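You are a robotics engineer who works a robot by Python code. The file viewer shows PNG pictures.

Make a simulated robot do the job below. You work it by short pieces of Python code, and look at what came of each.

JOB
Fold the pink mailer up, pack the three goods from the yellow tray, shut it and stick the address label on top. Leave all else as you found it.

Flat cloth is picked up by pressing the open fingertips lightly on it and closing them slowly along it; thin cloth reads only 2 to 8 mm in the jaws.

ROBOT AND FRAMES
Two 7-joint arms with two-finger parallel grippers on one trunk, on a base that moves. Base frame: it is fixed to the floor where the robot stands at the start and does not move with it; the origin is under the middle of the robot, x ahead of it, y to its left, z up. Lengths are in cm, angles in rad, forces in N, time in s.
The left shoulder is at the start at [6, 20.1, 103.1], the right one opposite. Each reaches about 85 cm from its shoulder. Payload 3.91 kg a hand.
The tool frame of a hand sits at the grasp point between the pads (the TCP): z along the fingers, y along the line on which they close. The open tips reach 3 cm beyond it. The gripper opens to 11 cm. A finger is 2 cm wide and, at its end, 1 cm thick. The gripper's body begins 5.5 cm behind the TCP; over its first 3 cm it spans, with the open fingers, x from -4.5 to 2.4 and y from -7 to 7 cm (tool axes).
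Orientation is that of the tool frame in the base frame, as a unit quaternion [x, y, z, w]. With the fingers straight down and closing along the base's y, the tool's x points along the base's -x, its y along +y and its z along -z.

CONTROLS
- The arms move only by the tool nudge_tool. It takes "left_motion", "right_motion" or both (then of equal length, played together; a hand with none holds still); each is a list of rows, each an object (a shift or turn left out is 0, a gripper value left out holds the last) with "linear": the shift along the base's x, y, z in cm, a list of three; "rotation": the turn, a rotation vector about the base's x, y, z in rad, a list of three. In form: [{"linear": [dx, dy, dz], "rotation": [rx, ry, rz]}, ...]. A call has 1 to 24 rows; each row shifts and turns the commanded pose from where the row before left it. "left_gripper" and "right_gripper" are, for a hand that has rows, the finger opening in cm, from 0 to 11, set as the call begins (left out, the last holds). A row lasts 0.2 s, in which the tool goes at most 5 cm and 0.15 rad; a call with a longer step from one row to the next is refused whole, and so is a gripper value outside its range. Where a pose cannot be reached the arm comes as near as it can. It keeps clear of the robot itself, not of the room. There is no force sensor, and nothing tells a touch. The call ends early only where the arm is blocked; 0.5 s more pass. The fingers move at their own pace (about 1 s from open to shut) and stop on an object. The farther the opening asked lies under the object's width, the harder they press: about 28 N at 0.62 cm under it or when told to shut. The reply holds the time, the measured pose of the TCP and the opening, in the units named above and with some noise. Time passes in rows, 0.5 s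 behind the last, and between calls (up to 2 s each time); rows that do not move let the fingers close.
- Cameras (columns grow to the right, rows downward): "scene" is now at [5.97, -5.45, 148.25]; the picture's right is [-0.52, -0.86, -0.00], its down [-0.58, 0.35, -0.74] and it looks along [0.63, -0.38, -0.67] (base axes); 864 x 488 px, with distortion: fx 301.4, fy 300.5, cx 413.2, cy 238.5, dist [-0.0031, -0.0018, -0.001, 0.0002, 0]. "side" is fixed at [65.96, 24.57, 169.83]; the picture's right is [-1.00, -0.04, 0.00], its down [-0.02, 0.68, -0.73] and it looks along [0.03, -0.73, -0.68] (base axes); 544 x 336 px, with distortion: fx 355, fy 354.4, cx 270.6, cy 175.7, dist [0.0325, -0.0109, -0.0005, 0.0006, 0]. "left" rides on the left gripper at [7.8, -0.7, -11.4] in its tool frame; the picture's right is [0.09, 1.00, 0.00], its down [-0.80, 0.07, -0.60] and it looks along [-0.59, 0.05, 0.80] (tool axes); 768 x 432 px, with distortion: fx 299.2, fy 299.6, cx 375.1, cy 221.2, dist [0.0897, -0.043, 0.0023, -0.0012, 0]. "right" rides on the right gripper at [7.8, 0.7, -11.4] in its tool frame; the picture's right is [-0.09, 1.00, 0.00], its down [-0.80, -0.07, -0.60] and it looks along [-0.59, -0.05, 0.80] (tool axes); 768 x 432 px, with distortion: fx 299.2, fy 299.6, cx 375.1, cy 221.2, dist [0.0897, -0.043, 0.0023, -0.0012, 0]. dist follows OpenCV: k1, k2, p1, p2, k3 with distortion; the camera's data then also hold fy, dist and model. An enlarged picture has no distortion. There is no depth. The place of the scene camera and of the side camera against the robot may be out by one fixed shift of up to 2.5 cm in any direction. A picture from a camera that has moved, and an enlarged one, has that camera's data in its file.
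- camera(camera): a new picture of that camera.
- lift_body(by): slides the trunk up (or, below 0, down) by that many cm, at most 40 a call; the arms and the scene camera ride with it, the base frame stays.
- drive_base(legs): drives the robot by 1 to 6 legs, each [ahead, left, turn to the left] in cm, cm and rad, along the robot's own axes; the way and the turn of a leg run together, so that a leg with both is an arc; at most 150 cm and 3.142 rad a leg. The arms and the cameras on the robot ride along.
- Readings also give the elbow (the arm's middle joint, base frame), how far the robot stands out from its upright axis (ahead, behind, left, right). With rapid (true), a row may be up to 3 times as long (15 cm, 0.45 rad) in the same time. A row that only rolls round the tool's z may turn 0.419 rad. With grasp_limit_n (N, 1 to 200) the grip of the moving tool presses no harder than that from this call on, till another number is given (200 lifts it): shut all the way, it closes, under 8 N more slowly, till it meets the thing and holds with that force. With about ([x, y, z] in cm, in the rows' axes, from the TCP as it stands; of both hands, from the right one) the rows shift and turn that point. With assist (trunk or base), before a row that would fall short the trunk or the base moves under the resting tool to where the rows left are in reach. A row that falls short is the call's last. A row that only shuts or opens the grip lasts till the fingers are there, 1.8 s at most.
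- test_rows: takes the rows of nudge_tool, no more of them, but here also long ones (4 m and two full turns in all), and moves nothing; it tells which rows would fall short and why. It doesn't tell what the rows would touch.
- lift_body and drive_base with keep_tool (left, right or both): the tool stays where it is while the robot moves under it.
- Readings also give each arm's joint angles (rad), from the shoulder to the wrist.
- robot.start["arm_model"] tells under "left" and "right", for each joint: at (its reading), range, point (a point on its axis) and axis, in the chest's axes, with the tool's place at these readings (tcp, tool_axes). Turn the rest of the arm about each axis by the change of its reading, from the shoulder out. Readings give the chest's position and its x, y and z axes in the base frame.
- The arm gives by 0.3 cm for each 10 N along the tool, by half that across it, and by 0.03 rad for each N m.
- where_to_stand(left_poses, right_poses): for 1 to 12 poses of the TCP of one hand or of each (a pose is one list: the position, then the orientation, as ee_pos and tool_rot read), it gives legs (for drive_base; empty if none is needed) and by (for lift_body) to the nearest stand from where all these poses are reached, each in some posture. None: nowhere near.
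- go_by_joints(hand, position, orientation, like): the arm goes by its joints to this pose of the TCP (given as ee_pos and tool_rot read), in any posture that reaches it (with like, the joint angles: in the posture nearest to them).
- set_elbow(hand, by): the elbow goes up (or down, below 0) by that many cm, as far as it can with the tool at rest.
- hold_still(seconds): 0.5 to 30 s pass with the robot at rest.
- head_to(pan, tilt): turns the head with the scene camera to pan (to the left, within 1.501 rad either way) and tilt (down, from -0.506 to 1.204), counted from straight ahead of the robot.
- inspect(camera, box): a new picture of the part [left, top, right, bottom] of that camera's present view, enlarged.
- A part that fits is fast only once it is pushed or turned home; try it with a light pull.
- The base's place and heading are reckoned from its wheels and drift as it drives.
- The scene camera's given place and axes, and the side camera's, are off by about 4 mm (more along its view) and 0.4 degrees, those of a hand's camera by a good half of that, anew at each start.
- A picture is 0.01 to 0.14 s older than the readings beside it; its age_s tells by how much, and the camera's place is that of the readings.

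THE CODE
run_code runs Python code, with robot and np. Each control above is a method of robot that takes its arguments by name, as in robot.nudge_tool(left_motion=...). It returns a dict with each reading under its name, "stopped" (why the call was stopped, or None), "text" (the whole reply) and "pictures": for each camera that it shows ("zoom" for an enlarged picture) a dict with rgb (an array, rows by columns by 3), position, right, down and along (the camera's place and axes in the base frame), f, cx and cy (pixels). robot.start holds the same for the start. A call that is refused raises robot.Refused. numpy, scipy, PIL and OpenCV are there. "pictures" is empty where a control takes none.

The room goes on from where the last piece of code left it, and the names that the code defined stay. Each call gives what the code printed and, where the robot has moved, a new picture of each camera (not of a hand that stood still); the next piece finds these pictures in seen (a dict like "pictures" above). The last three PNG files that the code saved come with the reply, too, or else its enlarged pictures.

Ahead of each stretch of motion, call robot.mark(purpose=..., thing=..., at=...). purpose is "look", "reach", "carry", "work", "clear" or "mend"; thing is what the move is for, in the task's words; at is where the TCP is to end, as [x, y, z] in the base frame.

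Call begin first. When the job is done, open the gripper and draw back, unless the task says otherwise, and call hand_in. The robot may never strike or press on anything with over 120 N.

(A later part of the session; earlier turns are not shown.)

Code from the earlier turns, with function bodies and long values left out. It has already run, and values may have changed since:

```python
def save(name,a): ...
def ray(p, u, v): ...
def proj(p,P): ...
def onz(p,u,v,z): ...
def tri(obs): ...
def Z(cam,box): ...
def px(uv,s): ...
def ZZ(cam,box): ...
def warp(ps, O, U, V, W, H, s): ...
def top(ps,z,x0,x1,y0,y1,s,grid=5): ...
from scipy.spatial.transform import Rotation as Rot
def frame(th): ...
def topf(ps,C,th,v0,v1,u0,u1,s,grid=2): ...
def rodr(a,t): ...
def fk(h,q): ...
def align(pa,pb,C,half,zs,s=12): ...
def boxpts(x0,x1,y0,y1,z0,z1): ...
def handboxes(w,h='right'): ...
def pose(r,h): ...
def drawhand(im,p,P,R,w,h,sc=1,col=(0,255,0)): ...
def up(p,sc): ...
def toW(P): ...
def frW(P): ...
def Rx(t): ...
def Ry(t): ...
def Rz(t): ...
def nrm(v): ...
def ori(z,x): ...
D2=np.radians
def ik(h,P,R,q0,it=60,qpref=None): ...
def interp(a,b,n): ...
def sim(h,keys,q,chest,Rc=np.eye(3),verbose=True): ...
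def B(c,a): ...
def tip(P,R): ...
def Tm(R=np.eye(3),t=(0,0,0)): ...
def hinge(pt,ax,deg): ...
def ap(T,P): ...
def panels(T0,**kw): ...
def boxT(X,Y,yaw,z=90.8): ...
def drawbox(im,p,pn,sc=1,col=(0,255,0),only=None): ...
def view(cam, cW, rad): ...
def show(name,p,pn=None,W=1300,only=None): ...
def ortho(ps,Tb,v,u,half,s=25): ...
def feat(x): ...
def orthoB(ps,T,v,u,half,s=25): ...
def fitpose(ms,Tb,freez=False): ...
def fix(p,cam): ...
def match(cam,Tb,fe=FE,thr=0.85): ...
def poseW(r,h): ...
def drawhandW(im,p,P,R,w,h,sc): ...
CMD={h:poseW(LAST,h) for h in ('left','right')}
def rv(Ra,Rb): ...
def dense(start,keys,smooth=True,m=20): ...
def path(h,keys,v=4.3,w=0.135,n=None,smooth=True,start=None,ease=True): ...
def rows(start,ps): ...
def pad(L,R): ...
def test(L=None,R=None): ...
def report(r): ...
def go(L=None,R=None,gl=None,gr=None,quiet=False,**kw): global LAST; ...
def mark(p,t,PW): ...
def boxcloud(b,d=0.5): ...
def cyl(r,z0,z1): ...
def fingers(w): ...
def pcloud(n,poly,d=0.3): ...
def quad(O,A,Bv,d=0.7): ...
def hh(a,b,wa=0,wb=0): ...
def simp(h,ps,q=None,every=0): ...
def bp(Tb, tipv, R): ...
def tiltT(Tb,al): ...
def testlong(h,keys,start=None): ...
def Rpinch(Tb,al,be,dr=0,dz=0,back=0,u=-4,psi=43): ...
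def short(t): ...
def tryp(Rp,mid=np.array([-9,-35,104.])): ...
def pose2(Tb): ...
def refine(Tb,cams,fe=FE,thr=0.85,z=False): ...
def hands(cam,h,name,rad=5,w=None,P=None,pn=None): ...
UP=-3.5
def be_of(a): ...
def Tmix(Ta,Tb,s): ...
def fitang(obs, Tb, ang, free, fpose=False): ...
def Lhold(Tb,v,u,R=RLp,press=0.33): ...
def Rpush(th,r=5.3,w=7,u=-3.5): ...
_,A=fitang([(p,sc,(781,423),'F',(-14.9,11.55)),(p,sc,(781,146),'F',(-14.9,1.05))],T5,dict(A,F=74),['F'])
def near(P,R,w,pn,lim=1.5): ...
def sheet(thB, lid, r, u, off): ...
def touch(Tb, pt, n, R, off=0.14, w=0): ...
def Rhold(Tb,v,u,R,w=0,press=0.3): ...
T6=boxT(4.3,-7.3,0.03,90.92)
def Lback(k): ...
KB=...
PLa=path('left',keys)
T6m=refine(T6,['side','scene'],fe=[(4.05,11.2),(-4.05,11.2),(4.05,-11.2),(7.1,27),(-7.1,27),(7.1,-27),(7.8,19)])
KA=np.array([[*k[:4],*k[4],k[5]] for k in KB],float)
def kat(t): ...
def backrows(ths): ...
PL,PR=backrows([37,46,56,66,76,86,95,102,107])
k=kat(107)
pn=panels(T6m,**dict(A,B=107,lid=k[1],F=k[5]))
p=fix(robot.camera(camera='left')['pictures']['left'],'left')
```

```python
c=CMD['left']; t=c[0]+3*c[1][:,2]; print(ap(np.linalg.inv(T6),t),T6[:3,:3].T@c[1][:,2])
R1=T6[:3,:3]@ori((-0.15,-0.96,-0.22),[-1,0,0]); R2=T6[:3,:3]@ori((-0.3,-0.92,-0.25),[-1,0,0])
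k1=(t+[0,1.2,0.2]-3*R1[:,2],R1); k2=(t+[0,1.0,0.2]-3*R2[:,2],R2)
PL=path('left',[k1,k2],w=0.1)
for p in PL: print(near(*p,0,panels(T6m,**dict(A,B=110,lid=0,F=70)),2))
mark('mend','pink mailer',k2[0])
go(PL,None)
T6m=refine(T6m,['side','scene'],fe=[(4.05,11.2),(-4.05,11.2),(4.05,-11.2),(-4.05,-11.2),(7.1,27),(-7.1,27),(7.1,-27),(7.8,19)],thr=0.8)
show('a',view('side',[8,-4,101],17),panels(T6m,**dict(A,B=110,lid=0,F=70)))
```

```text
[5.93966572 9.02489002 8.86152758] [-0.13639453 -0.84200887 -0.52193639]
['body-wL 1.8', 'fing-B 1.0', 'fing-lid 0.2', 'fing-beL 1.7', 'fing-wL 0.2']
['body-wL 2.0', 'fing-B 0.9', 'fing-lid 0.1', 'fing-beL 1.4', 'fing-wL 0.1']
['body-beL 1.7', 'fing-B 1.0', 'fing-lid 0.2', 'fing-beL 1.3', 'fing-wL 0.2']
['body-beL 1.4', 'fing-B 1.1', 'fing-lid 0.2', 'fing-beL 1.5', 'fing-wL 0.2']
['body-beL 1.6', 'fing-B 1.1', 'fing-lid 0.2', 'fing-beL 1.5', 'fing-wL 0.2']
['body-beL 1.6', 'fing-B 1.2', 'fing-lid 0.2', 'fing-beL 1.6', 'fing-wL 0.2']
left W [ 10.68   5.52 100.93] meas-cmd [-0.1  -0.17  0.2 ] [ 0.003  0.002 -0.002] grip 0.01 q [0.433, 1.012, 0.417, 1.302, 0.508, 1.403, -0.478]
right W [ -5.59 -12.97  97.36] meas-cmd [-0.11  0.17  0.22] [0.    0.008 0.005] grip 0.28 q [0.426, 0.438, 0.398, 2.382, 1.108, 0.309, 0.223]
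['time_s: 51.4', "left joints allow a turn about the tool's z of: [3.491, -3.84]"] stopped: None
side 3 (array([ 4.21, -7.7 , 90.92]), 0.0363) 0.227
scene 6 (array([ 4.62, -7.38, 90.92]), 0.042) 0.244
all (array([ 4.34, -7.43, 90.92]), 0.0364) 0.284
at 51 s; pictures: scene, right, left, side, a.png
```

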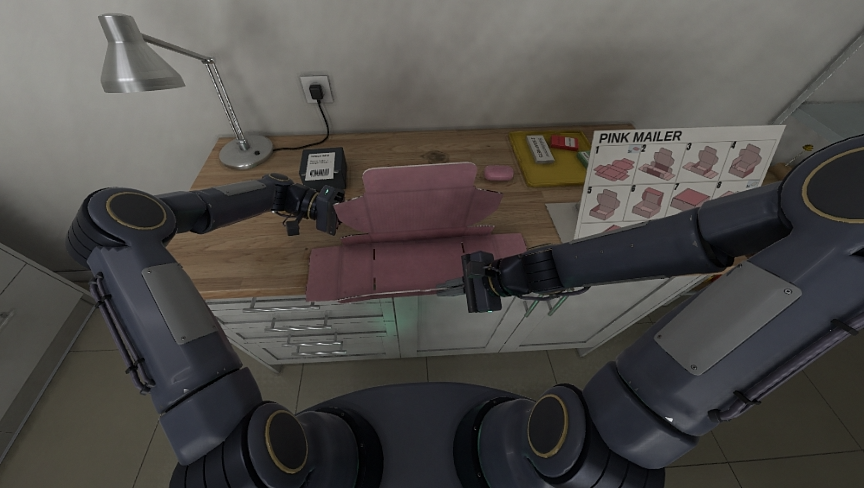

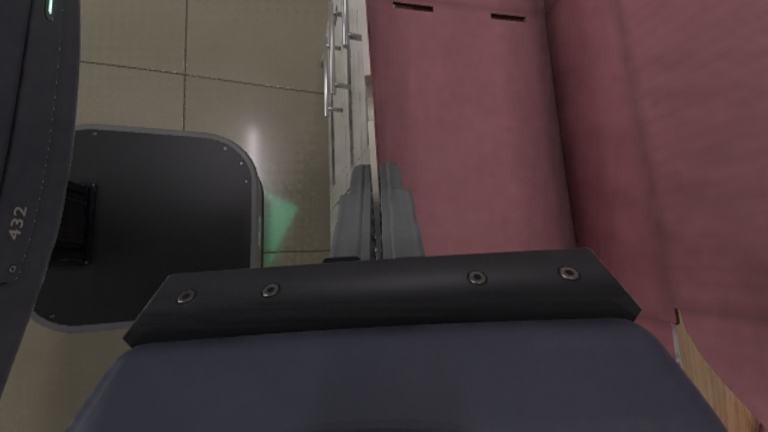

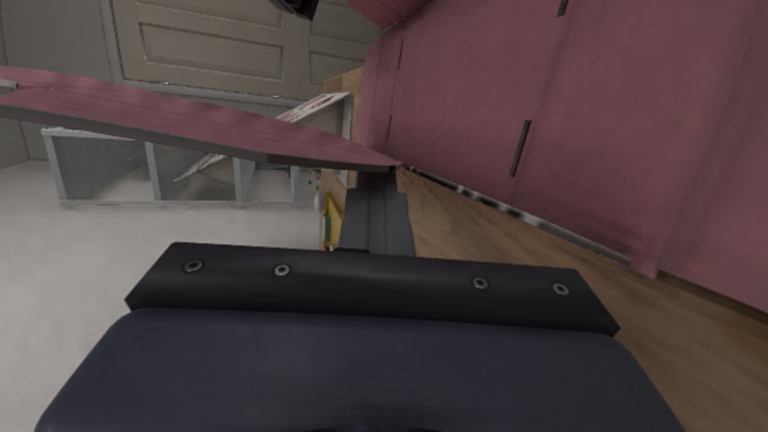

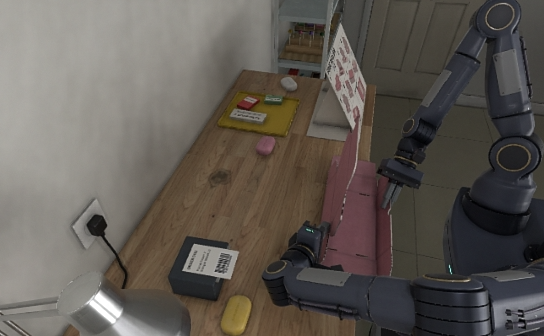

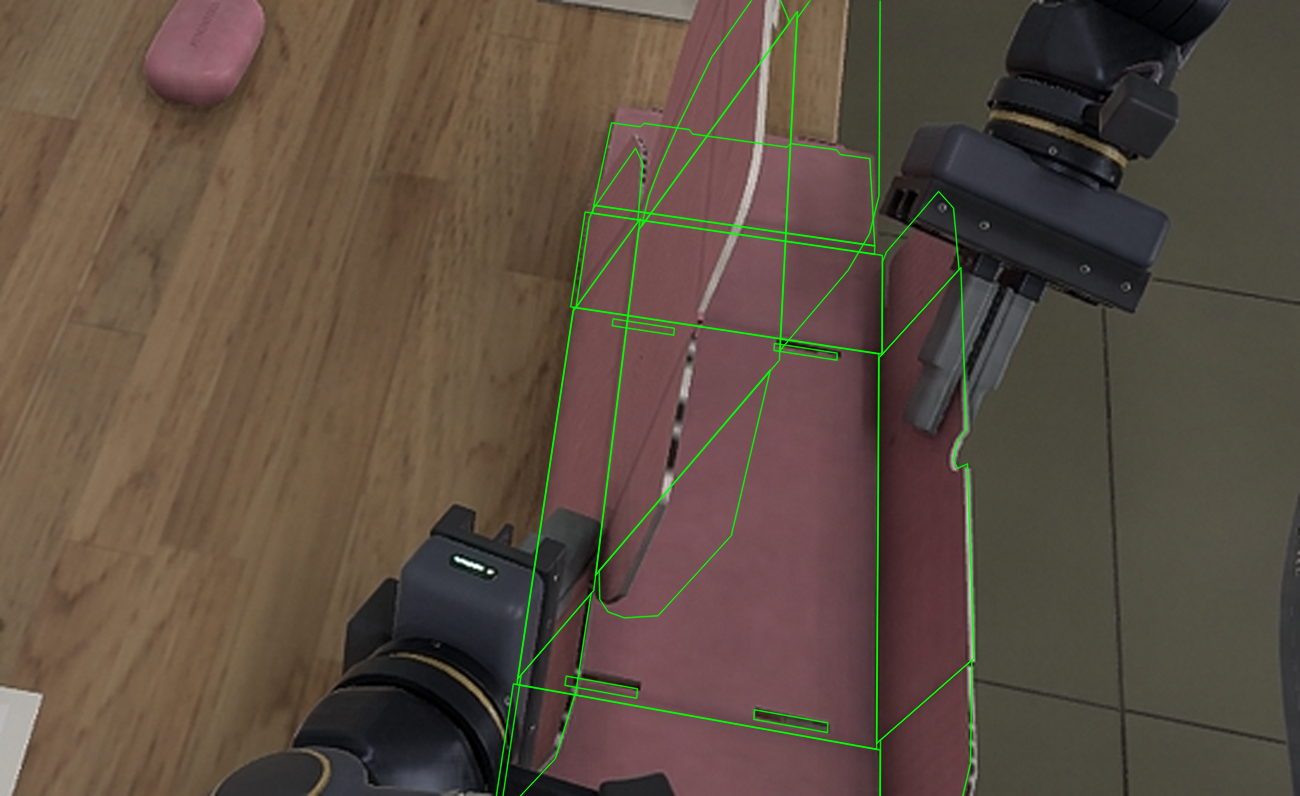

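```python
T6m=boxT(4.42,-7.52,0.034,90.92)
KB2=[(113,0,8.0,10,(-0.33,-0.90,-0.28),66),(118,0,7.2,9.7,(-0.34,-0.88,-0.32),60),(124,0,6.4,9.4,(-0.33,-0.86,-0.38),54),(130,0,6,9.2,(-0.31,-0.84,-0.44),48),(135,0,6,9.2,(-0.29,-0.82,-0.48),44),(139,0,6,9.2,(-0.27,-0.81,-0.52),41),(142,0,6,9.2,(-0.26,-0.8,-0.54),39)]
def Lback(k):
    thB,lid,r,u,z=k[:5]; pt,n=sheet(thB,lid,r,u,0); return touch(T6m,pt,n,ori(z,[-1,0,0]))
PL=[Lback(k) for k in KB2]; PR=[Rpinch(T6,0,k[5],u=UP,dz=-0.03) for k in KB2]
print(CMD['left'][0])
for k,p,q in zip(KB2,PL,PR):
    print(k[0],p[0].round(1),[[x for x in near(*p,0,panels(T6m,**dict(A,B=k[0],lid=l,F=k[5])),2.5) if 'body' in x or 'wL' in x] for l in (-15,0)],[x for x in near(*q,0.3,panels(T6m,**dict(A,B=k[0],lid=0,F=k[5])),5) if '-F' not in x and 'feR' not in x and 'fing' not in x])
test(PL,PR)
```

```text
[ 10.78354404   5.68627984 100.73194042]
113 [10.7  5.3 99.5] [['body-beL 1.3', 'body-wL 2.4', 'fing-wL 0.1'], ['body-beL 1.3', 'fing-wL 0.2']] []
118 [10.4  5.  98.7] [['body-beL 1.2', 'fing-wL 0.6'], ['body-beL 1.2', 'fing-wL 0.6']] []
124 [10.1  4.6 97.9] [['body-beL 1.1', 'fing-wL 1.1'], ['body-beL 1.1', 'fing-wL 1.2']] []
130 [ 9.7  4.3 97.5] [['body-beL 1.1', 'fing-wL 1.4'], ['body-beL 1.1', 'fing-wL 1.5']] []
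135 [ 9.1  4.2 97.3] [['body-beL 1.2', 'fing-wL 1.4'], ['body-beL 1.2', 'fing-wL 1.4']] []
139 [ 8.7  4.2 97.1] [['body-beL 1.3', 'fing-wL 1.3'], ['body-beL 1.3', 'fing-wL 1.4']] ['body-lid 4.4', 'body-tuck 4.4', 'body-wR 4.4']
142 [ 8.4  4.1 97. ] [['body-beL 1.4', 'fing-wL 1.3'], ['body-beL 1.4', 'fing-wL 1.4']] ['body-lid 3.6', 'body-tuck 3.5', 'body-wR 3.6']
7 rows: every row is in reach
at 51 s; pictures: scene, side
```

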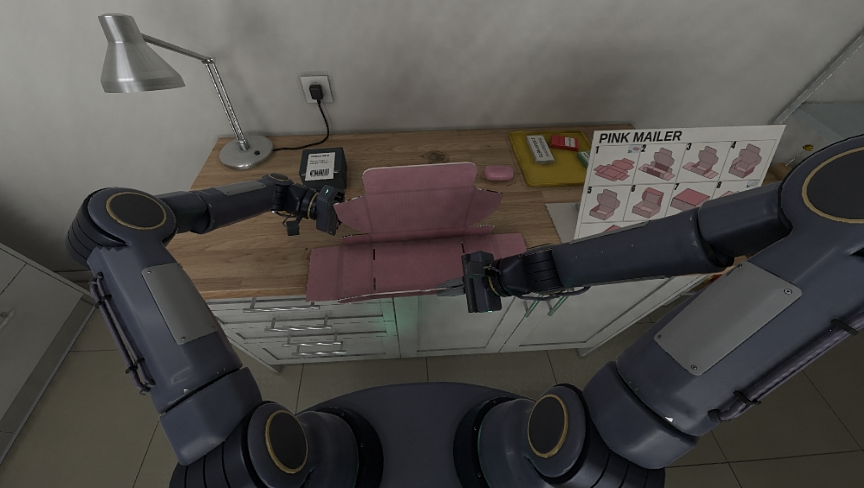

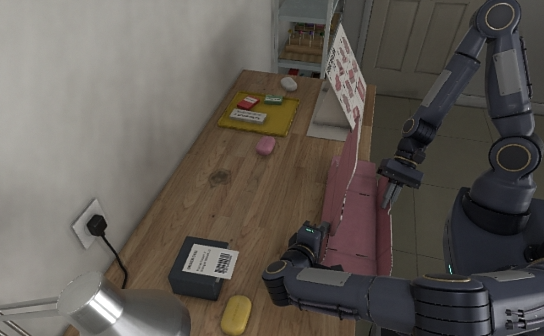

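```python
KB2=[(112,0,8.0,10,(-0.38,-0.87,-0.31),67),(116,0,7.3,9.7,(-0.42,-0.83,-0.38),62),(121,0,6.6,9.4,(-0.45,-0.77,-0.46),57),(126,0,6.1,9.2,(-0.45,-0.72,-0.53),52),(131,0,6,9.1,(-0.43,-0.67,-0.6),47),(136,0,6,9,(-0.4,-0.63,-0.66),43),(140,0,6,9,(-0.38,-0.6,-0.7),40),(142,0,6,9,(-0.37,-0.59,-0.71),39)]
PL=[Lback(k) for k in KB2]; PR=[Rpinch(T6,0,k[5],u=UP,dz=-0.03) for k in KB2]
bad=False
for k,p in zip(KB2,PL):
    o=[[x for x in near(*p,0,panels(T6m,**dict(A,B=k[0],lid=l,F=k[5],beL=-np.interp(k[0],[115,142],[0,22]))),2.5) if 'body' in x] for l in (-15,0)]
    print(k[0],o); bad|=any(float(x.split()[-1])<0.9 for y in o for x in y)
test(PL,PR)
if not bad:
    mark('work','pink mailer',PL[-1][0]); go(PL,PR)
    show('a',view('side',[3,-8,99],16),panels(T6m,**dict(A,B=142,lid=-8,F=39)))
```

```text
112 [['body-beL 1.8'], ['body-beL 1.8']]
116 [['body-beL 1.9'], ['body-beL 1.9']]
121 [['body-beL 1.8'], ['body-beL 1.8']]
126 [['body-beL 1.7'], ['body-beL 1.7']]
131 [['body-beL 1.6'], ['body-beL 1.6']]
136 [['body-beL 1.6'], ['body-beL 1.6']]
140 [['body-beL 1.6'], ['body-beL 1.6']]
142 [['body-beL 1.6'], ['body-beL 1.6']]
8 rows: every row is in reach
left W [ 8.87  3.24 97.45] meas-cmd [ 0.26 -0.11  0.19] [ 0.005 -0.006  0.005] grip 0.01 q [0.101, 0.89, 0.183, 1.375, 0.209, 1.248, -0.103]
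right W [ -8.54 -13.31  95.4 ] meas-cmd [-0.12 -0.08  0.36] [0.003 0.003 0.003] grip 0.28 q [0.456, 0.702, 0.159, 2.656, 2.283, 0.871, -1.663]
['time_s: 53.5', "left joints allow a turn about the tool's z of: [3.665, -3.491]", "right joints allow a turn about the tool's z of: [4.363, -1.222]"] stopped: None
at 54 s; pictures: scene, right, left, side, a.png
```

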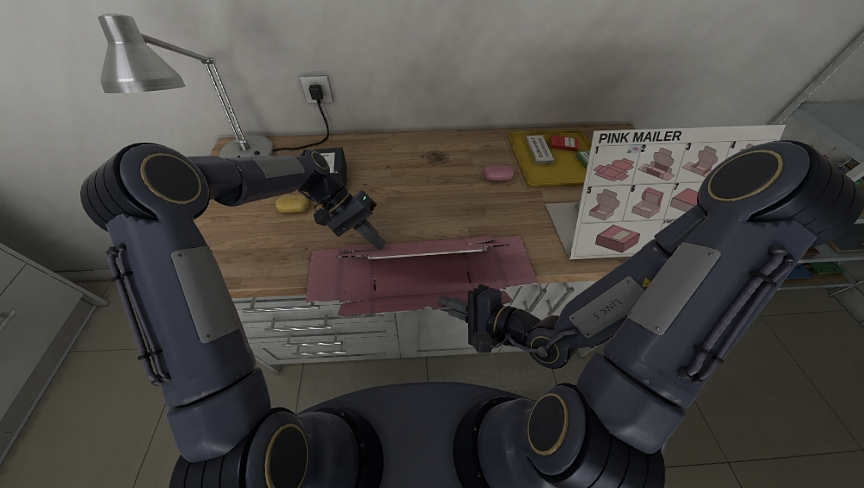

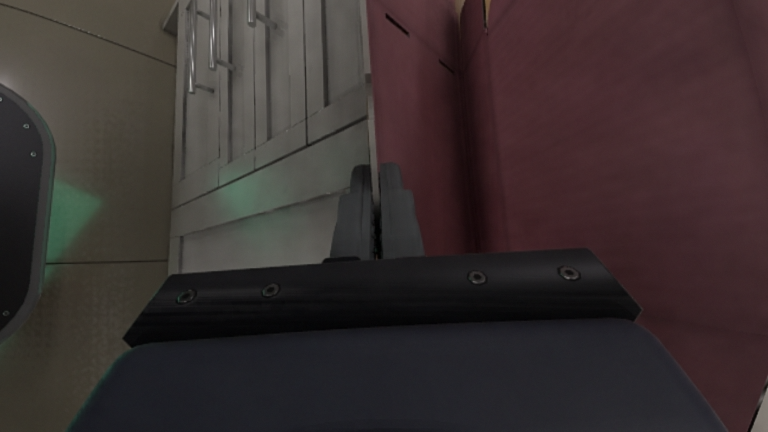

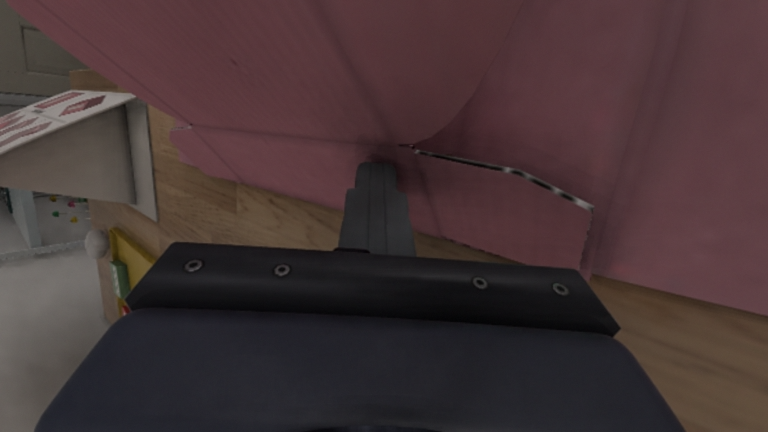

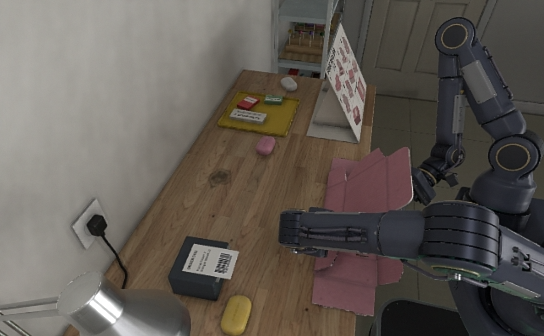

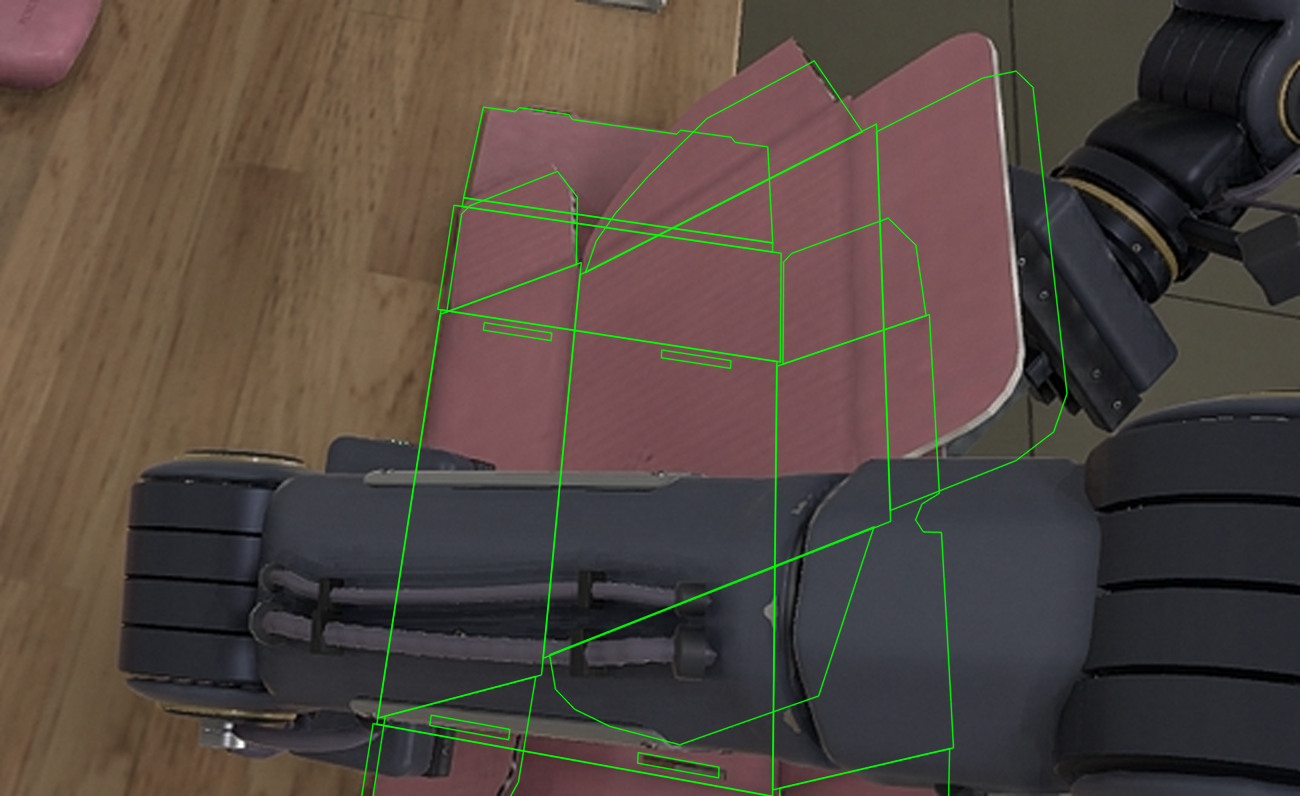

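```python
PL=[Lback((t,0,6,9,(-0.37,-0.59,-0.71))) for t in (145,147.5)]
mark('work','pink mailer',PL[-1][0])
go(PL+[PL[-1]]*6,None)
p=view('side',[5,-18,97],9); show('a',p,panels(T6m,**dict(A,B=144,lid=-12,F=39)),only=['B','beR','lid','wR','oR'])
```

```text
left W [ 8.38  3.34 97.18] meas-cmd [0.2  0.   0.38] [ 0.005 -0.005  0.007] grip 0.01 q [0.106, 0.887, 0.182, 1.395, 0.209, 1.232, -0.11]
right W [ -8.6  -13.19  95.4 ] meas-cmd [-0.18  0.04  0.36] [-0.001  0.     0.002] grip 0.28 q [0.456, 0.7, 0.159, 2.658, 2.283, 0.871, -1.663]
['time_s: 55.4', "left joints allow a turn about the tool's z of: [3.665, -3.491]"] stopped: None
at 56 s; pictures: scene, left, side, a.png
```

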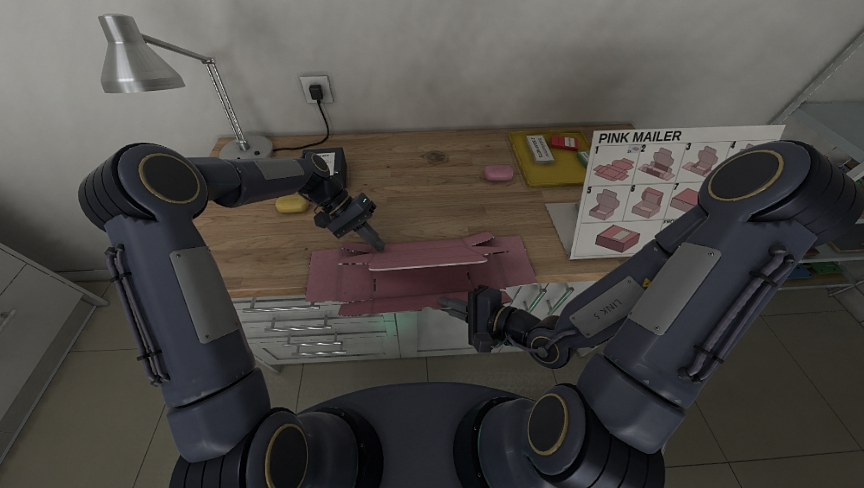

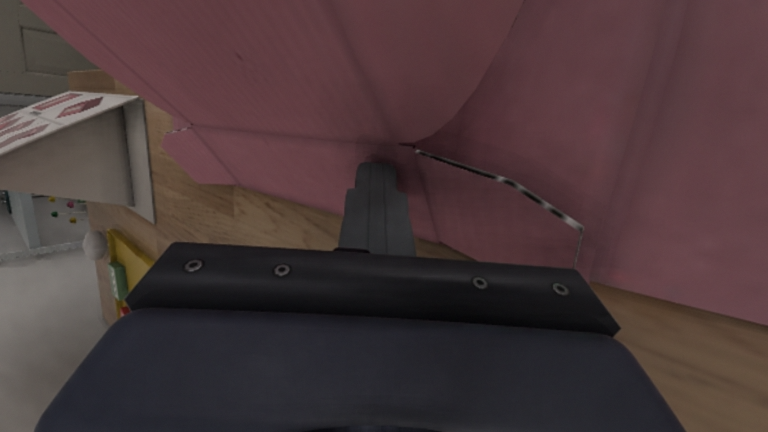

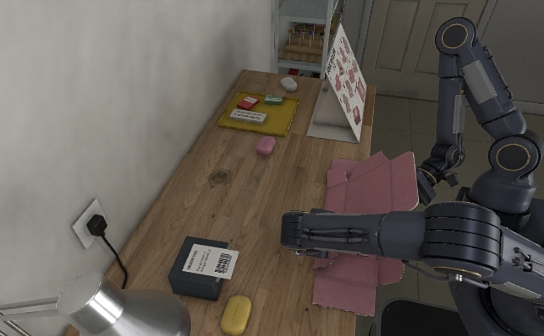

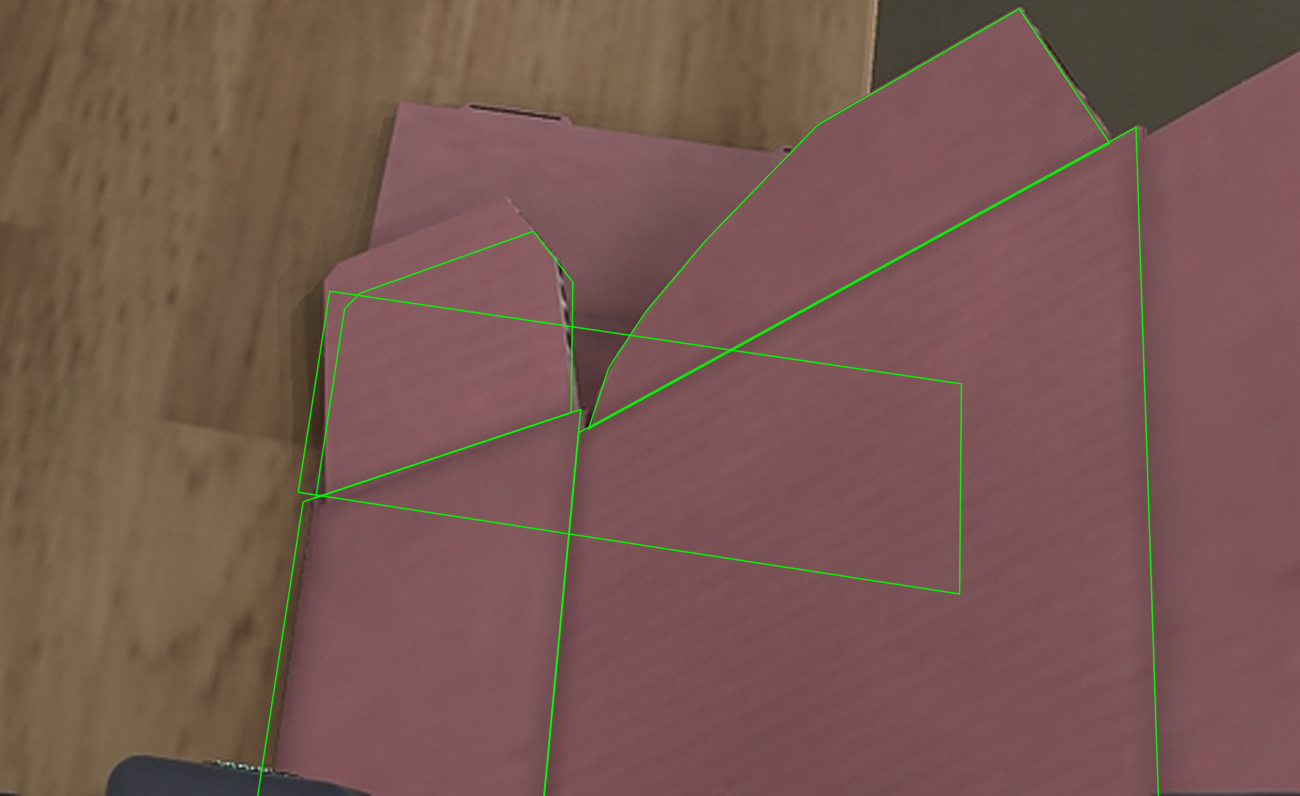

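```python
KR_=[(140,0,6,9,(-0.39,-0.62,-0.68),40),(132,0,6,9.2,(-0.44,-0.69,-0.58),44),(122,0,6,9.6,(-0.47,-0.76,-0.45),52),(112,0,6.2,10.1,(-0.47,-0.82,-0.32),62),(102,0,6.4,10.7,(-0.46,-0.86,-0.23),70),(92,0,6.6,11.2,(-0.45,-0.87,-0.18),75),(82,0,6.7,12,(-0.43,-0.885,-0.17),76),(73,0,6.6,13.5,(-0.4,-0.89,-0.2),76),(65,0,5.8,15.3,(-0.35,-0.88,-0.3),76),(58,0,4.6,16.8,(-0.3,-0.85,-0.42),76),(53,0,3.7,17.5,(-0.27,-0.8,-0.53),76)]
PL=[Lback(k) for k in KR_]; PR=[Rpinch(T6,0,k[5],u=UP,dz=-0.03) for k in KR_]
for k,p,q in zip(KR_,PL,PR):
    pn=panels(T6m,**dict(A,B=max(k[0],66),lid=-12,F=k[5]))
    print(k[0],p[0].round(1),near(*p,0,pn,2),[x for x in near(*q,0.3,pn,5) if '-F' not in x and 'feR' not in x and 'fing' not in x])
test(PL,PR)
```

```text
140 [ 8.8  3.4 97.3] ['fing-B 0.1', 'fing-lid 0.7', 'fing-beL 1.1', 'fing-wL 1.3'] []
132 [ 9.7  3.9 97.6] ['fing-B 0.1', 'fing-lid 0.8', 'fing-beL 0.9', 'fing-wL 1.4'] []
122 [10.8  4.5 97.8] ['fing-B 0.1', 'fing-lid 0.8', 'fing-beL 0.6', 'fing-wL 1.3'] []
112 [11.8  5.2 97.9] ['fing-B 0.1', 'fing-lid 0.6', 'fing-beL 0.4', 'fing-wL 0.9'] []
102 [12.7  6.  97.9] ['fing-B 0.1', 'fing-lid 0.4', 'fing-beL 0.2', 'fing-wL 0.4'] []
92 [13.7  6.5 97.9] ['fing-B 0.1', 'fing-lid 0.6', 'fing-beL 0.1', 'fing-wL 0.3', 'OBST 2.4'] []
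82 [14.9  7.4 97.7] ['fing-B 0.6', 'fing-lid 1.3', 'fing-beL 0.2', 'fing-wL 0.5', 'OBST 1.9'] []
73 [15.8  9.  97.3] ['body-TABLE 1.9', 'fing-B 1.9', 'fing-beL 0.2', 'fing-wL 1.2', 'OBST 1.9'] []
65 [16.2 10.8 96.3] ['body-TABLE 1.6', 'fing-beL 0.2', 'OBST 1.4'] []
58 [15.9 12.2 95.2] ['body-TABLE 1.4', 'fing-beL 0.8', 'OBST 2.2'] []
53 [15.5 12.7 94.4] ['body-TABLE 1.5', 'fing-beL 0.9', 'fing-TABLE 1.2', 'OBST 2.8'] []
11 rows: every row is in reach
at 56 s; pictures: scene, side
```

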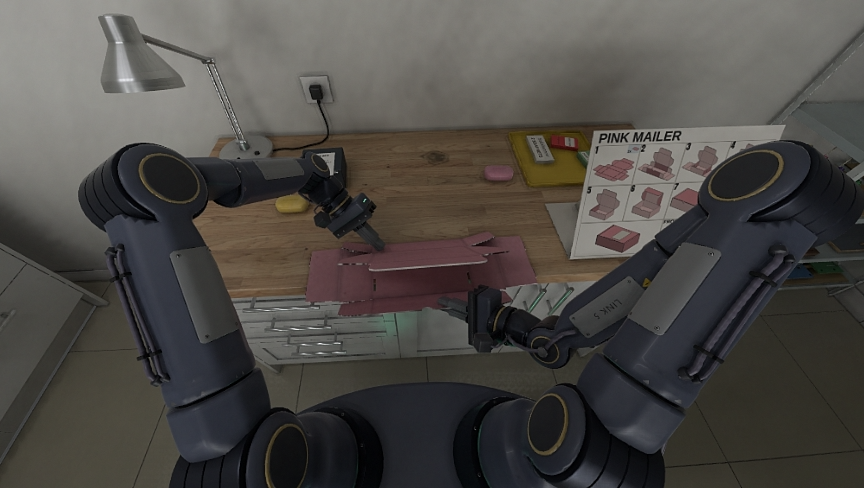

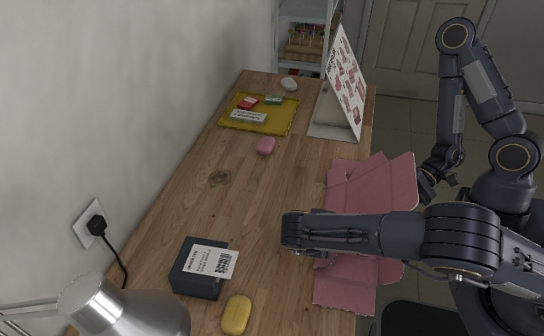

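```python
KR_[5:]=[(92,0,6.6,11.2,(-0.42,-0.88,-0.22),75),(82,0,6.7,12,(-0.38,-0.895,-0.23),76),(73,0,6.6,13.7,(-0.34,-0.9,-0.27),76),(65,0,5.8,15.6,(-0.3,-0.88,-0.37),76),(58,0,4.6,17,(-0.26,-0.84,-0.47),76),(54,0,3.8,17.5,(-0.25,-0.79,-0.56),76)]
PL=[Lback(k) for k in KR_]; PR=[Rpinch(T6,0,k[5],u=UP,dz=-0.03) for k in KR_]
bad=False
for k,p in list(zip(KR_,PL))[4:]:
    o=[x for x in near(*p,0,panels(T6m,**dict(A,B=max(k[0],66),lid=-12,F=k[5])),2.5) if 'fing' not in x]; print(k[0],o); bad|=any(float(x.split()[-1])<1.3 for x in o)
if not bad:
    mark('clear','pink mailer',PL[-1][0]); go(PL,PR)
    A.update(B=68,lid=-12,F=76)
    show('a',view('side',[14,-8,101],17),panels(T6m,**A)); show('b',view('scene',[12,-8,100],18),panels(T6m,**A))
```

```text
102 []
92 ['body-wL 1.6']
82 ['body-wL 1.6']
73 ['body-wL 2.4', 'OBST 2.7']
65 ['body-TABLE 2.3', 'OBST 2.2']
58 ['body-TABLE 1.9', 'OBST 2.9']
54 ['body-TABLE 2.0']
Traceback (most recent call last):
  File "code55", line 8, in <module>
    mark('clear','pink mailer',PL[-1][0]); go(PL,PR)
                                           ~~^^^^^^^
  File "code18", line 56, in go
    r=robot.nudge_tool(**a); LAST=r
Refused: row 3 steps farther than a row can; nothing moved
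at 56 s; pictures: scene, side
```

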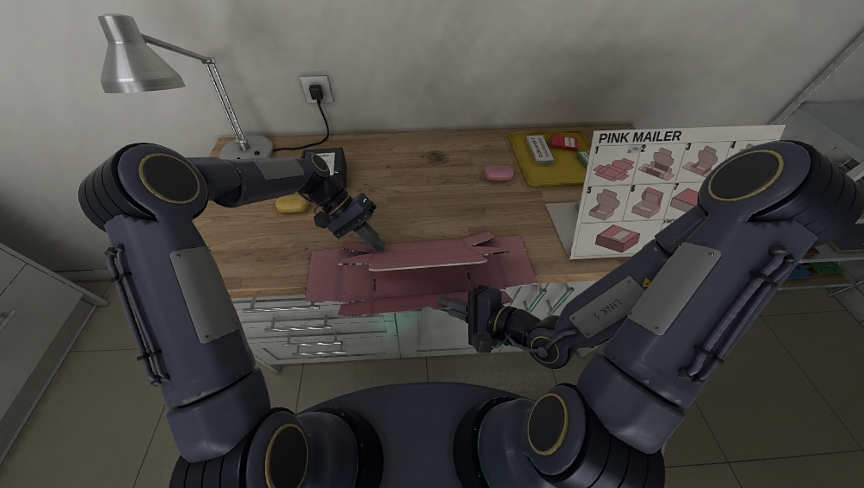

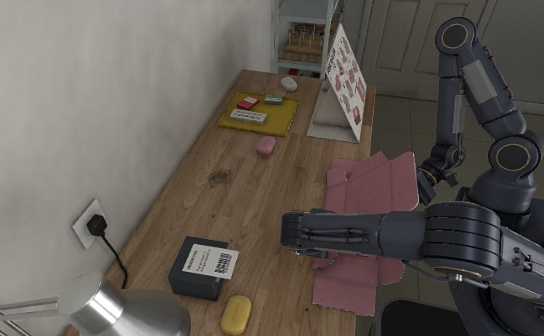

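```python
def lerp(a,b,f): return (a[0]+(b[0]-a[0])*f,Rot.from_rotvec(rv(a[1],b[1])*f).as_matrix()@a[1])
def sync(L=None,R=None,v=4.6,w=0.14):
    L,R,n=pad(L,R); tr=[[CMD[h]]+list(a) for h,a in (('left',L),('right',R)) if a]
    c=[max([1.0]+[max(np.linalg.norm(t[i+1][0]-t[i][0])/v,np.linalg.norm(rv(t[i][1],t[i+1][1]))/w) for t in tr]) for i in range(n)]
    c=np.r_[0,np.cumsum(c)]; m=int(np.ceil(c[-1]-1e-6)); out=[]
    for t in tr:
        o=[]
        for s in np.arange(1,m+1)/m*c[-1]:
            i=int(np.clip(np.searchsorted(c,s-1e-9),1,n)); o.append(lerp(t[i-1],t[i],np.clip((s-c[i-1])/(c[i]-c[i-1]),0,1)))
        out.append(o)
    return (out[0] if L else None),(out[-1] if R else None)
mark('clear','pink mailer',PL[-1][0]); go(*sync(PL,PR))
A.update(B=68,lid=-12,F=76)
show('a',view('side',[14,-8,101],17),panels(T6m,**A)); show('b',view('scene',[12,-8,100],18),panels(T6m,**A))
```

```text
left W [15.37 12.78 94.93] meas-cmd [-0.13  0.13  0.28] [-0.003  0.002  0.009] grip 0.01 q [0.377, 1.065, 0.25, 1.065, 0.312, 1.415, -0.372]
right W [ -4.71 -13.03  97.64] meas-cmd [0.1  0.09 0.3 ] [ 0.    -0.001  0.003] grip 0.28 q [0.297, 0.431, 0.272, 2.309, 0.887, 0.405, 0.536]
['time_s: 58.9', "left joints allow a turn about the tool's z of: [3.142, -3.665]", "right joints allow a turn about the tool's z of: [2.618, -5.585]"] stopped: None
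at 59 s; pictures: scene, right, left, side, a.png, b.png
```

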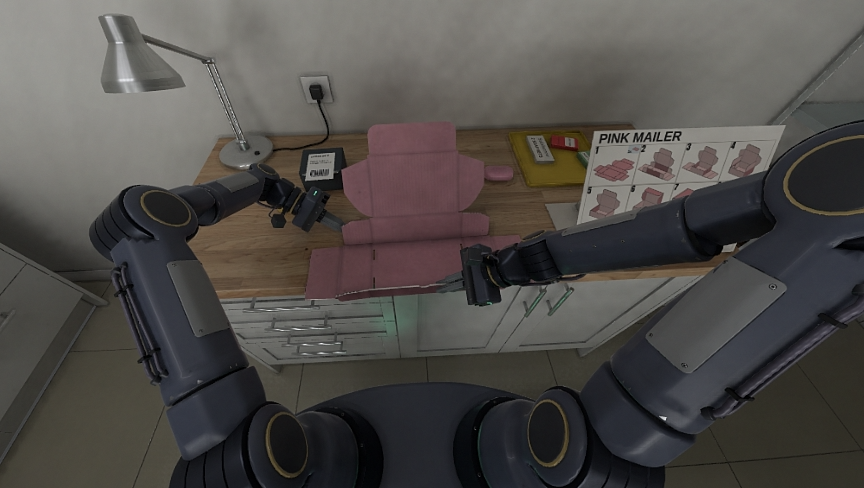

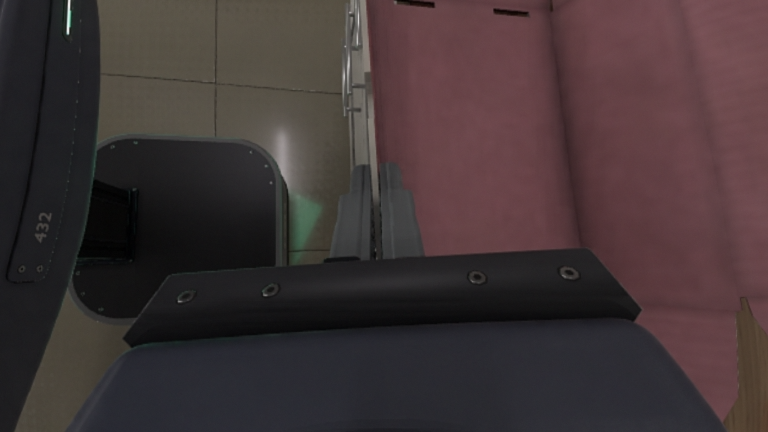

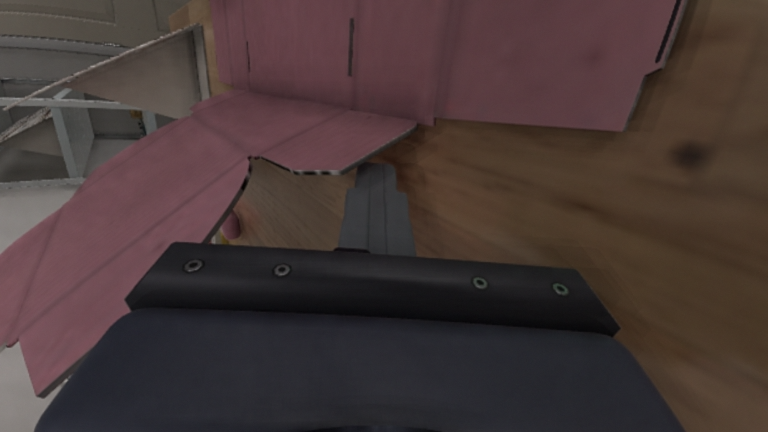

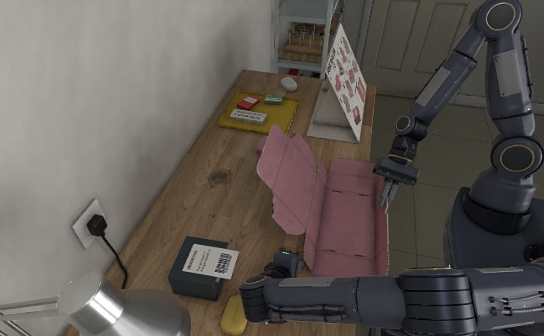

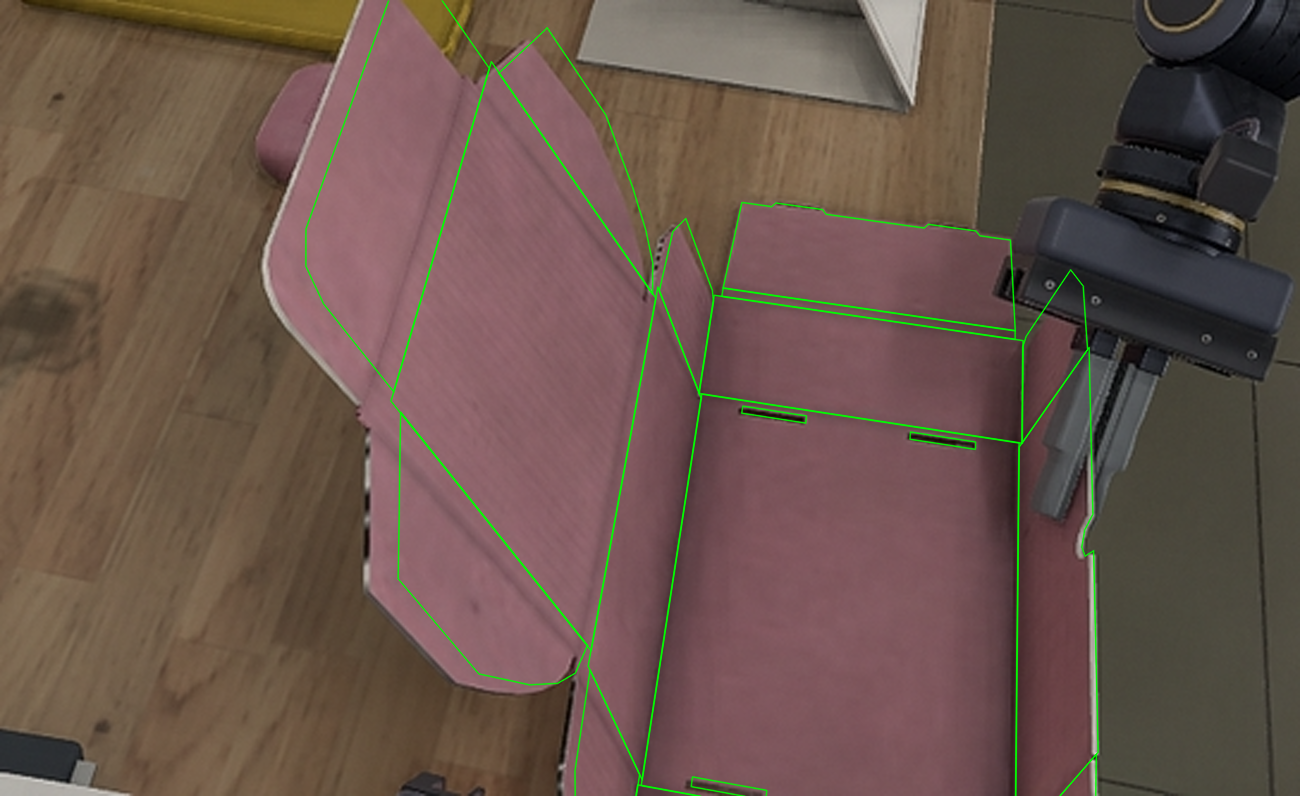

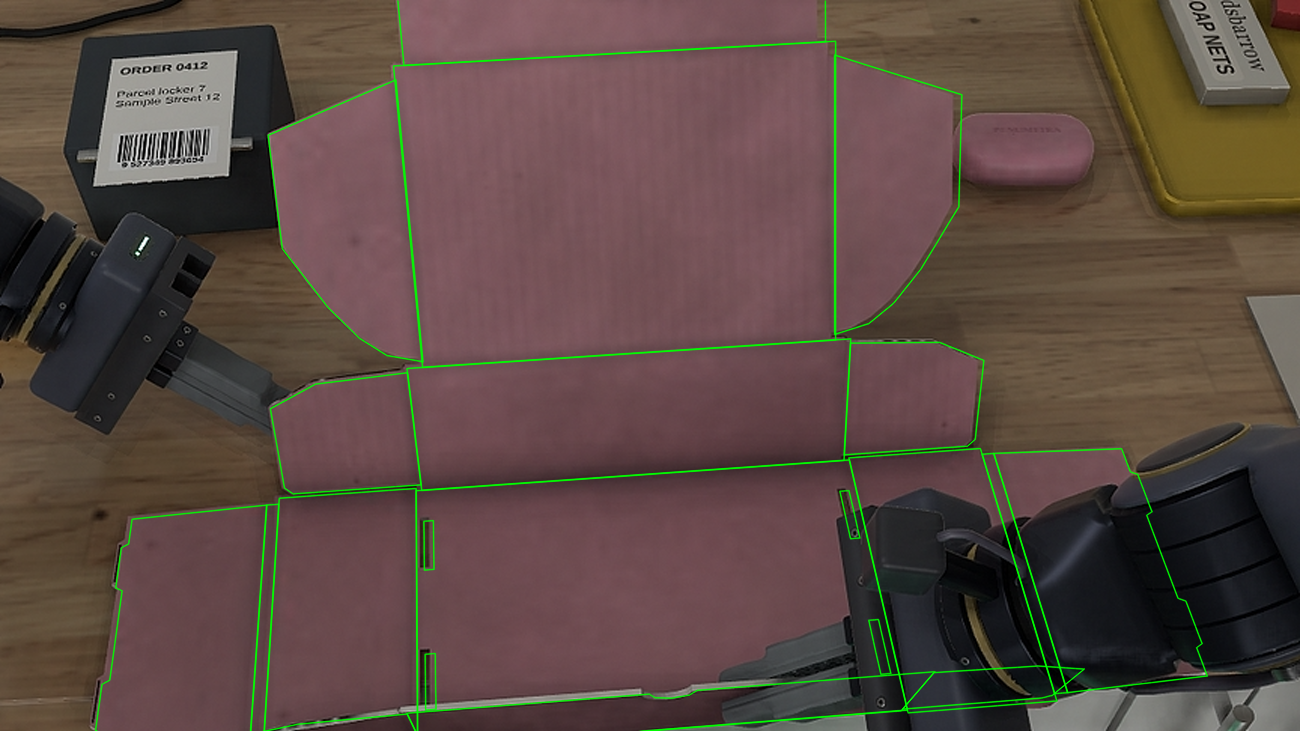

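```python
p=view('side',[14,-8,101],17); sc=1300/544
obs=[(p,sc,(369,590),'wL',(27.15,17.1)),(p,sc,(361,418),'lid',(30.05,10.75)),(p,sc,(527,43),'wR',(27.15,-17.1)),(p,sc,(577,660),'B',(15.05,11.0)),(p,sc,(647,297),'B',(15.05,-11.0)),(p,sc,(774,415),'base',(4.05,-11.2)),(p,sc,(942,441),'base',(-4.05,-11.2)),(p,sc,(727,789),'base',(4.05,11.2))]
T6m,A=fitang(obs,T6m,A,['B','lid'],True)
def earpose(Tb,wall,side,thw,phi,d=5.3,s=2.8,tilt=48,lean=0,off=0.14):
    # wall +1 back, -1 front; side +1 left, -1 right
    t=D2(thw); a=np.array([wall*np.cos(t),0,np.sin(t)]); n=np.array([-wall*np.sin(t),0,np.cos(t)]); U=np.array([0,side,0.]); f=D2(phi)
    pt=np.array([7.65*wall,11.55*side,-0.14])+s*a+d*(np.cos(f)*U+np.sin(f)*n); m=np.sin(f)*U-np.cos(f)*n
    z=nrm(-np.cos(D2(tilt))*a-np.sin(D2(tilt))*U); z=z*np.cos(D2(lean))-n*np.sin(D2(lean))
    return touch(Tb,pt,m,ori(z,[-1,0,0]),off)
def chk(p,w,pn,lim=2,skip=()): return [x for x in near(*p,w,pn,lim) if not any(k in x for k in skip)]
phs=[0,15,32,50,68,86,104,120,134,145,152]
def EB(phi,thw=None): return earpose(T6m,1,1,thw or A['B'],phi,d=np.interp(phi,[0,40],[5.9,5.3]),s=np.interp(phi,[0,40],[3.3,2.8]),tilt=np.interp(phi,[0,60,152],[52,46,40]),lean=np.interp(phi,[0,60,152],[0,5,22]))
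for f in phs:
    p=EB(f); print(f,p[0].round(1),[chk(p,0,panels(T6m,**dict(A,beL=f,B=b)),2) for b in (A['B'],A['B']+(10 if f<90 else -10))],hh(p,CMD['right']))
def EF(phi): return earpose(T6m,-1,1,76,phi,d=5.4,s=2.9,tilt=np.interp(phi,[0,152],[48,42]),lean=np.interp(phi,[0,90,152],[-8,-5,4]))
for f in [-15]+phs:
    p=EF(f); print(f,p[0].round(1),chk(p,0,panels(T6m,**dict(A,beL=74,feL=max(f,-4))),2),hh(p,CMD['right']))
```

```text
{'B': 64.6, 'lid': -12.2} (array([ 4.39, -7.32, 90.92]), 0.0348) res [0.03 0.18 0.27 0.1  0.07 0.09 0.09 0.14]
0 [14.8 12.8 94.8] [['fing-beL 0.1', 'fing-TABLE 1.5'], ['fing-beL 0.8', 'fing-TABLE 1.5']] 26.3
15 [13.3 12.6 95.3] [['fing-beL 0.1', 'fing-oL 2.0', 'fing-TABLE 2.0'], ['fing-beL 0.7', 'fing-oL 2.0', 'fing-TABLE 2.0']] 25.3
32 [11.8 12.  95.9] [['fing-beL 0.2'], ['fing-beL 0.5']] 23.9
50 [10.3 10.9 96.6] [['fing-beL 0.1'], ['fing-beL 0.4']] 22.2
68 [ 9.1  9.4 97.2] [['fing-beL 0.2'], ['fing-beL 0.2']] 20.3
86 [ 8.4  7.5 97.6] [['fing-beL 0.1'], ['fing-beL 0.0']] 18.4
104 [ 8.2  6.  97.8] [['fing-beL 0.1'], ['fing-beL 0.1']] 17.1
120 [ 8.4  4.5 97.7] [['fing-beL 0.1'], ['fing-beL 0.2']] 16.2
134 [ 8.8  3.3 97.5] [['fing-beL 0.1'], ['fing-beL 0.4']] 15.7
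145 [ 9.3  2.4 97.3] [['fing-beL 0.1'], ['fing-beL 0.5']] 15.6
152 [ 9.7  2.  97.1] [['fing-beL 0.1'], ['fing-beL 0.5']] 15.7
-15 [-7.9 10.9 94.8] ['fing-feL 1.1'] 18.4
0 [-6.7 11.4 95.1] ['fing-feL 0.2', 'fing-oL 1.9'] 18.8
15 [-5.3 11.6 95.4] ['fing-feL 0.1', 'fing-oL 1.9'] 18.9
32 [-3.7 11.3 95.9] ['fing-feL 0.2'] 18.6
50 [-2.1 10.4 96.3] ['fing-feL 0.1'] 17.8
68 [-0.8  9.  96.6] ['fing-feL 0.1'] 16.5
86 [-0.1  7.3 96.8] ['fing-feL 0.1'] 15.0
104 [ 0.3  5.8 96.9] ['fing-feL 0.1'] 13.7
120 [ 0.2  4.4 96.9] ['fing-feL 0.1'] 12.3
134 [-0.2  3.2 96.8] ['fing-feL 0.0'] 11.0
145 [-0.7  2.3 96.7] ['fing-feL 0.0'] 10.0
152 [-1.1  1.8 96.6] ['fing-feL 0.1'] 9.5
at 59 s; pictures: 757_zoom.png
```

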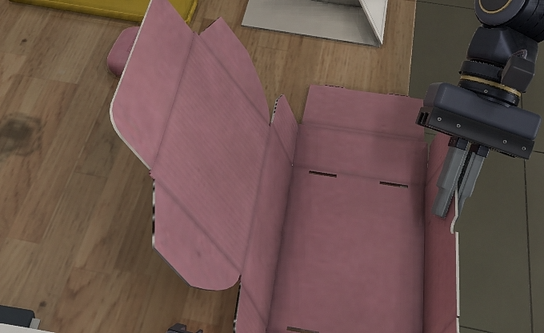

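```python
def EB(phi,s=None): return earpose(T6m,1,1,A['B'],phi,d=np.interp(phi,[0,40],[5.9,5.3]),s=s or np.interp(phi,[0,90,152],[3.3,3.2,1.9]),tilt=np.interp(phi,[0,60,152],[52,46,40]),lean=np.interp(phi,[0,60,152],[0,5,22]))
PL=[EB(f) for f in [0,15,32,50,68,86,104,120,134,144,150,152]]
print([chk(p,0,panels(T6m,**dict(A,beL=f)),1.5,['fing-beL']) for p,f in ((PL[-1],152),(PL[-3],144))])
PL,_=sync(PL); test(PL)
mark('work','pink mailer',PL[-1][0]); go(PL)
show('a',view('scene',ap(T6m,[6,9,4]),7),panels(T6m,**dict(A,beL=148)),only=['B','beL','base'])
```

```text
[[], []]
12 rows: every row is in reach
left W [ 9.37  2.01 96.33] meas-cmd [0.01 0.07 0.04] [-0.006  0.001 -0.   ] grip 0.01 q [0.091, 0.731, 0.187, 1.709, 0.271, 0.661, -0.133]
right W [ -4.7  -13.06  97.64] meas-cmd [0.11 0.06 0.3 ] [-0.    -0.004 -0.002] grip 0.28 q [0.297, 0.431, 0.272, 2.309, 0.887, 0.403, 0.536]
['time_s: 62.4', "left joints allow a turn about the tool's z of: [3.84, -3.665]"] stopped: None
at 62 s; pictures: scene, left, side, a.png
```

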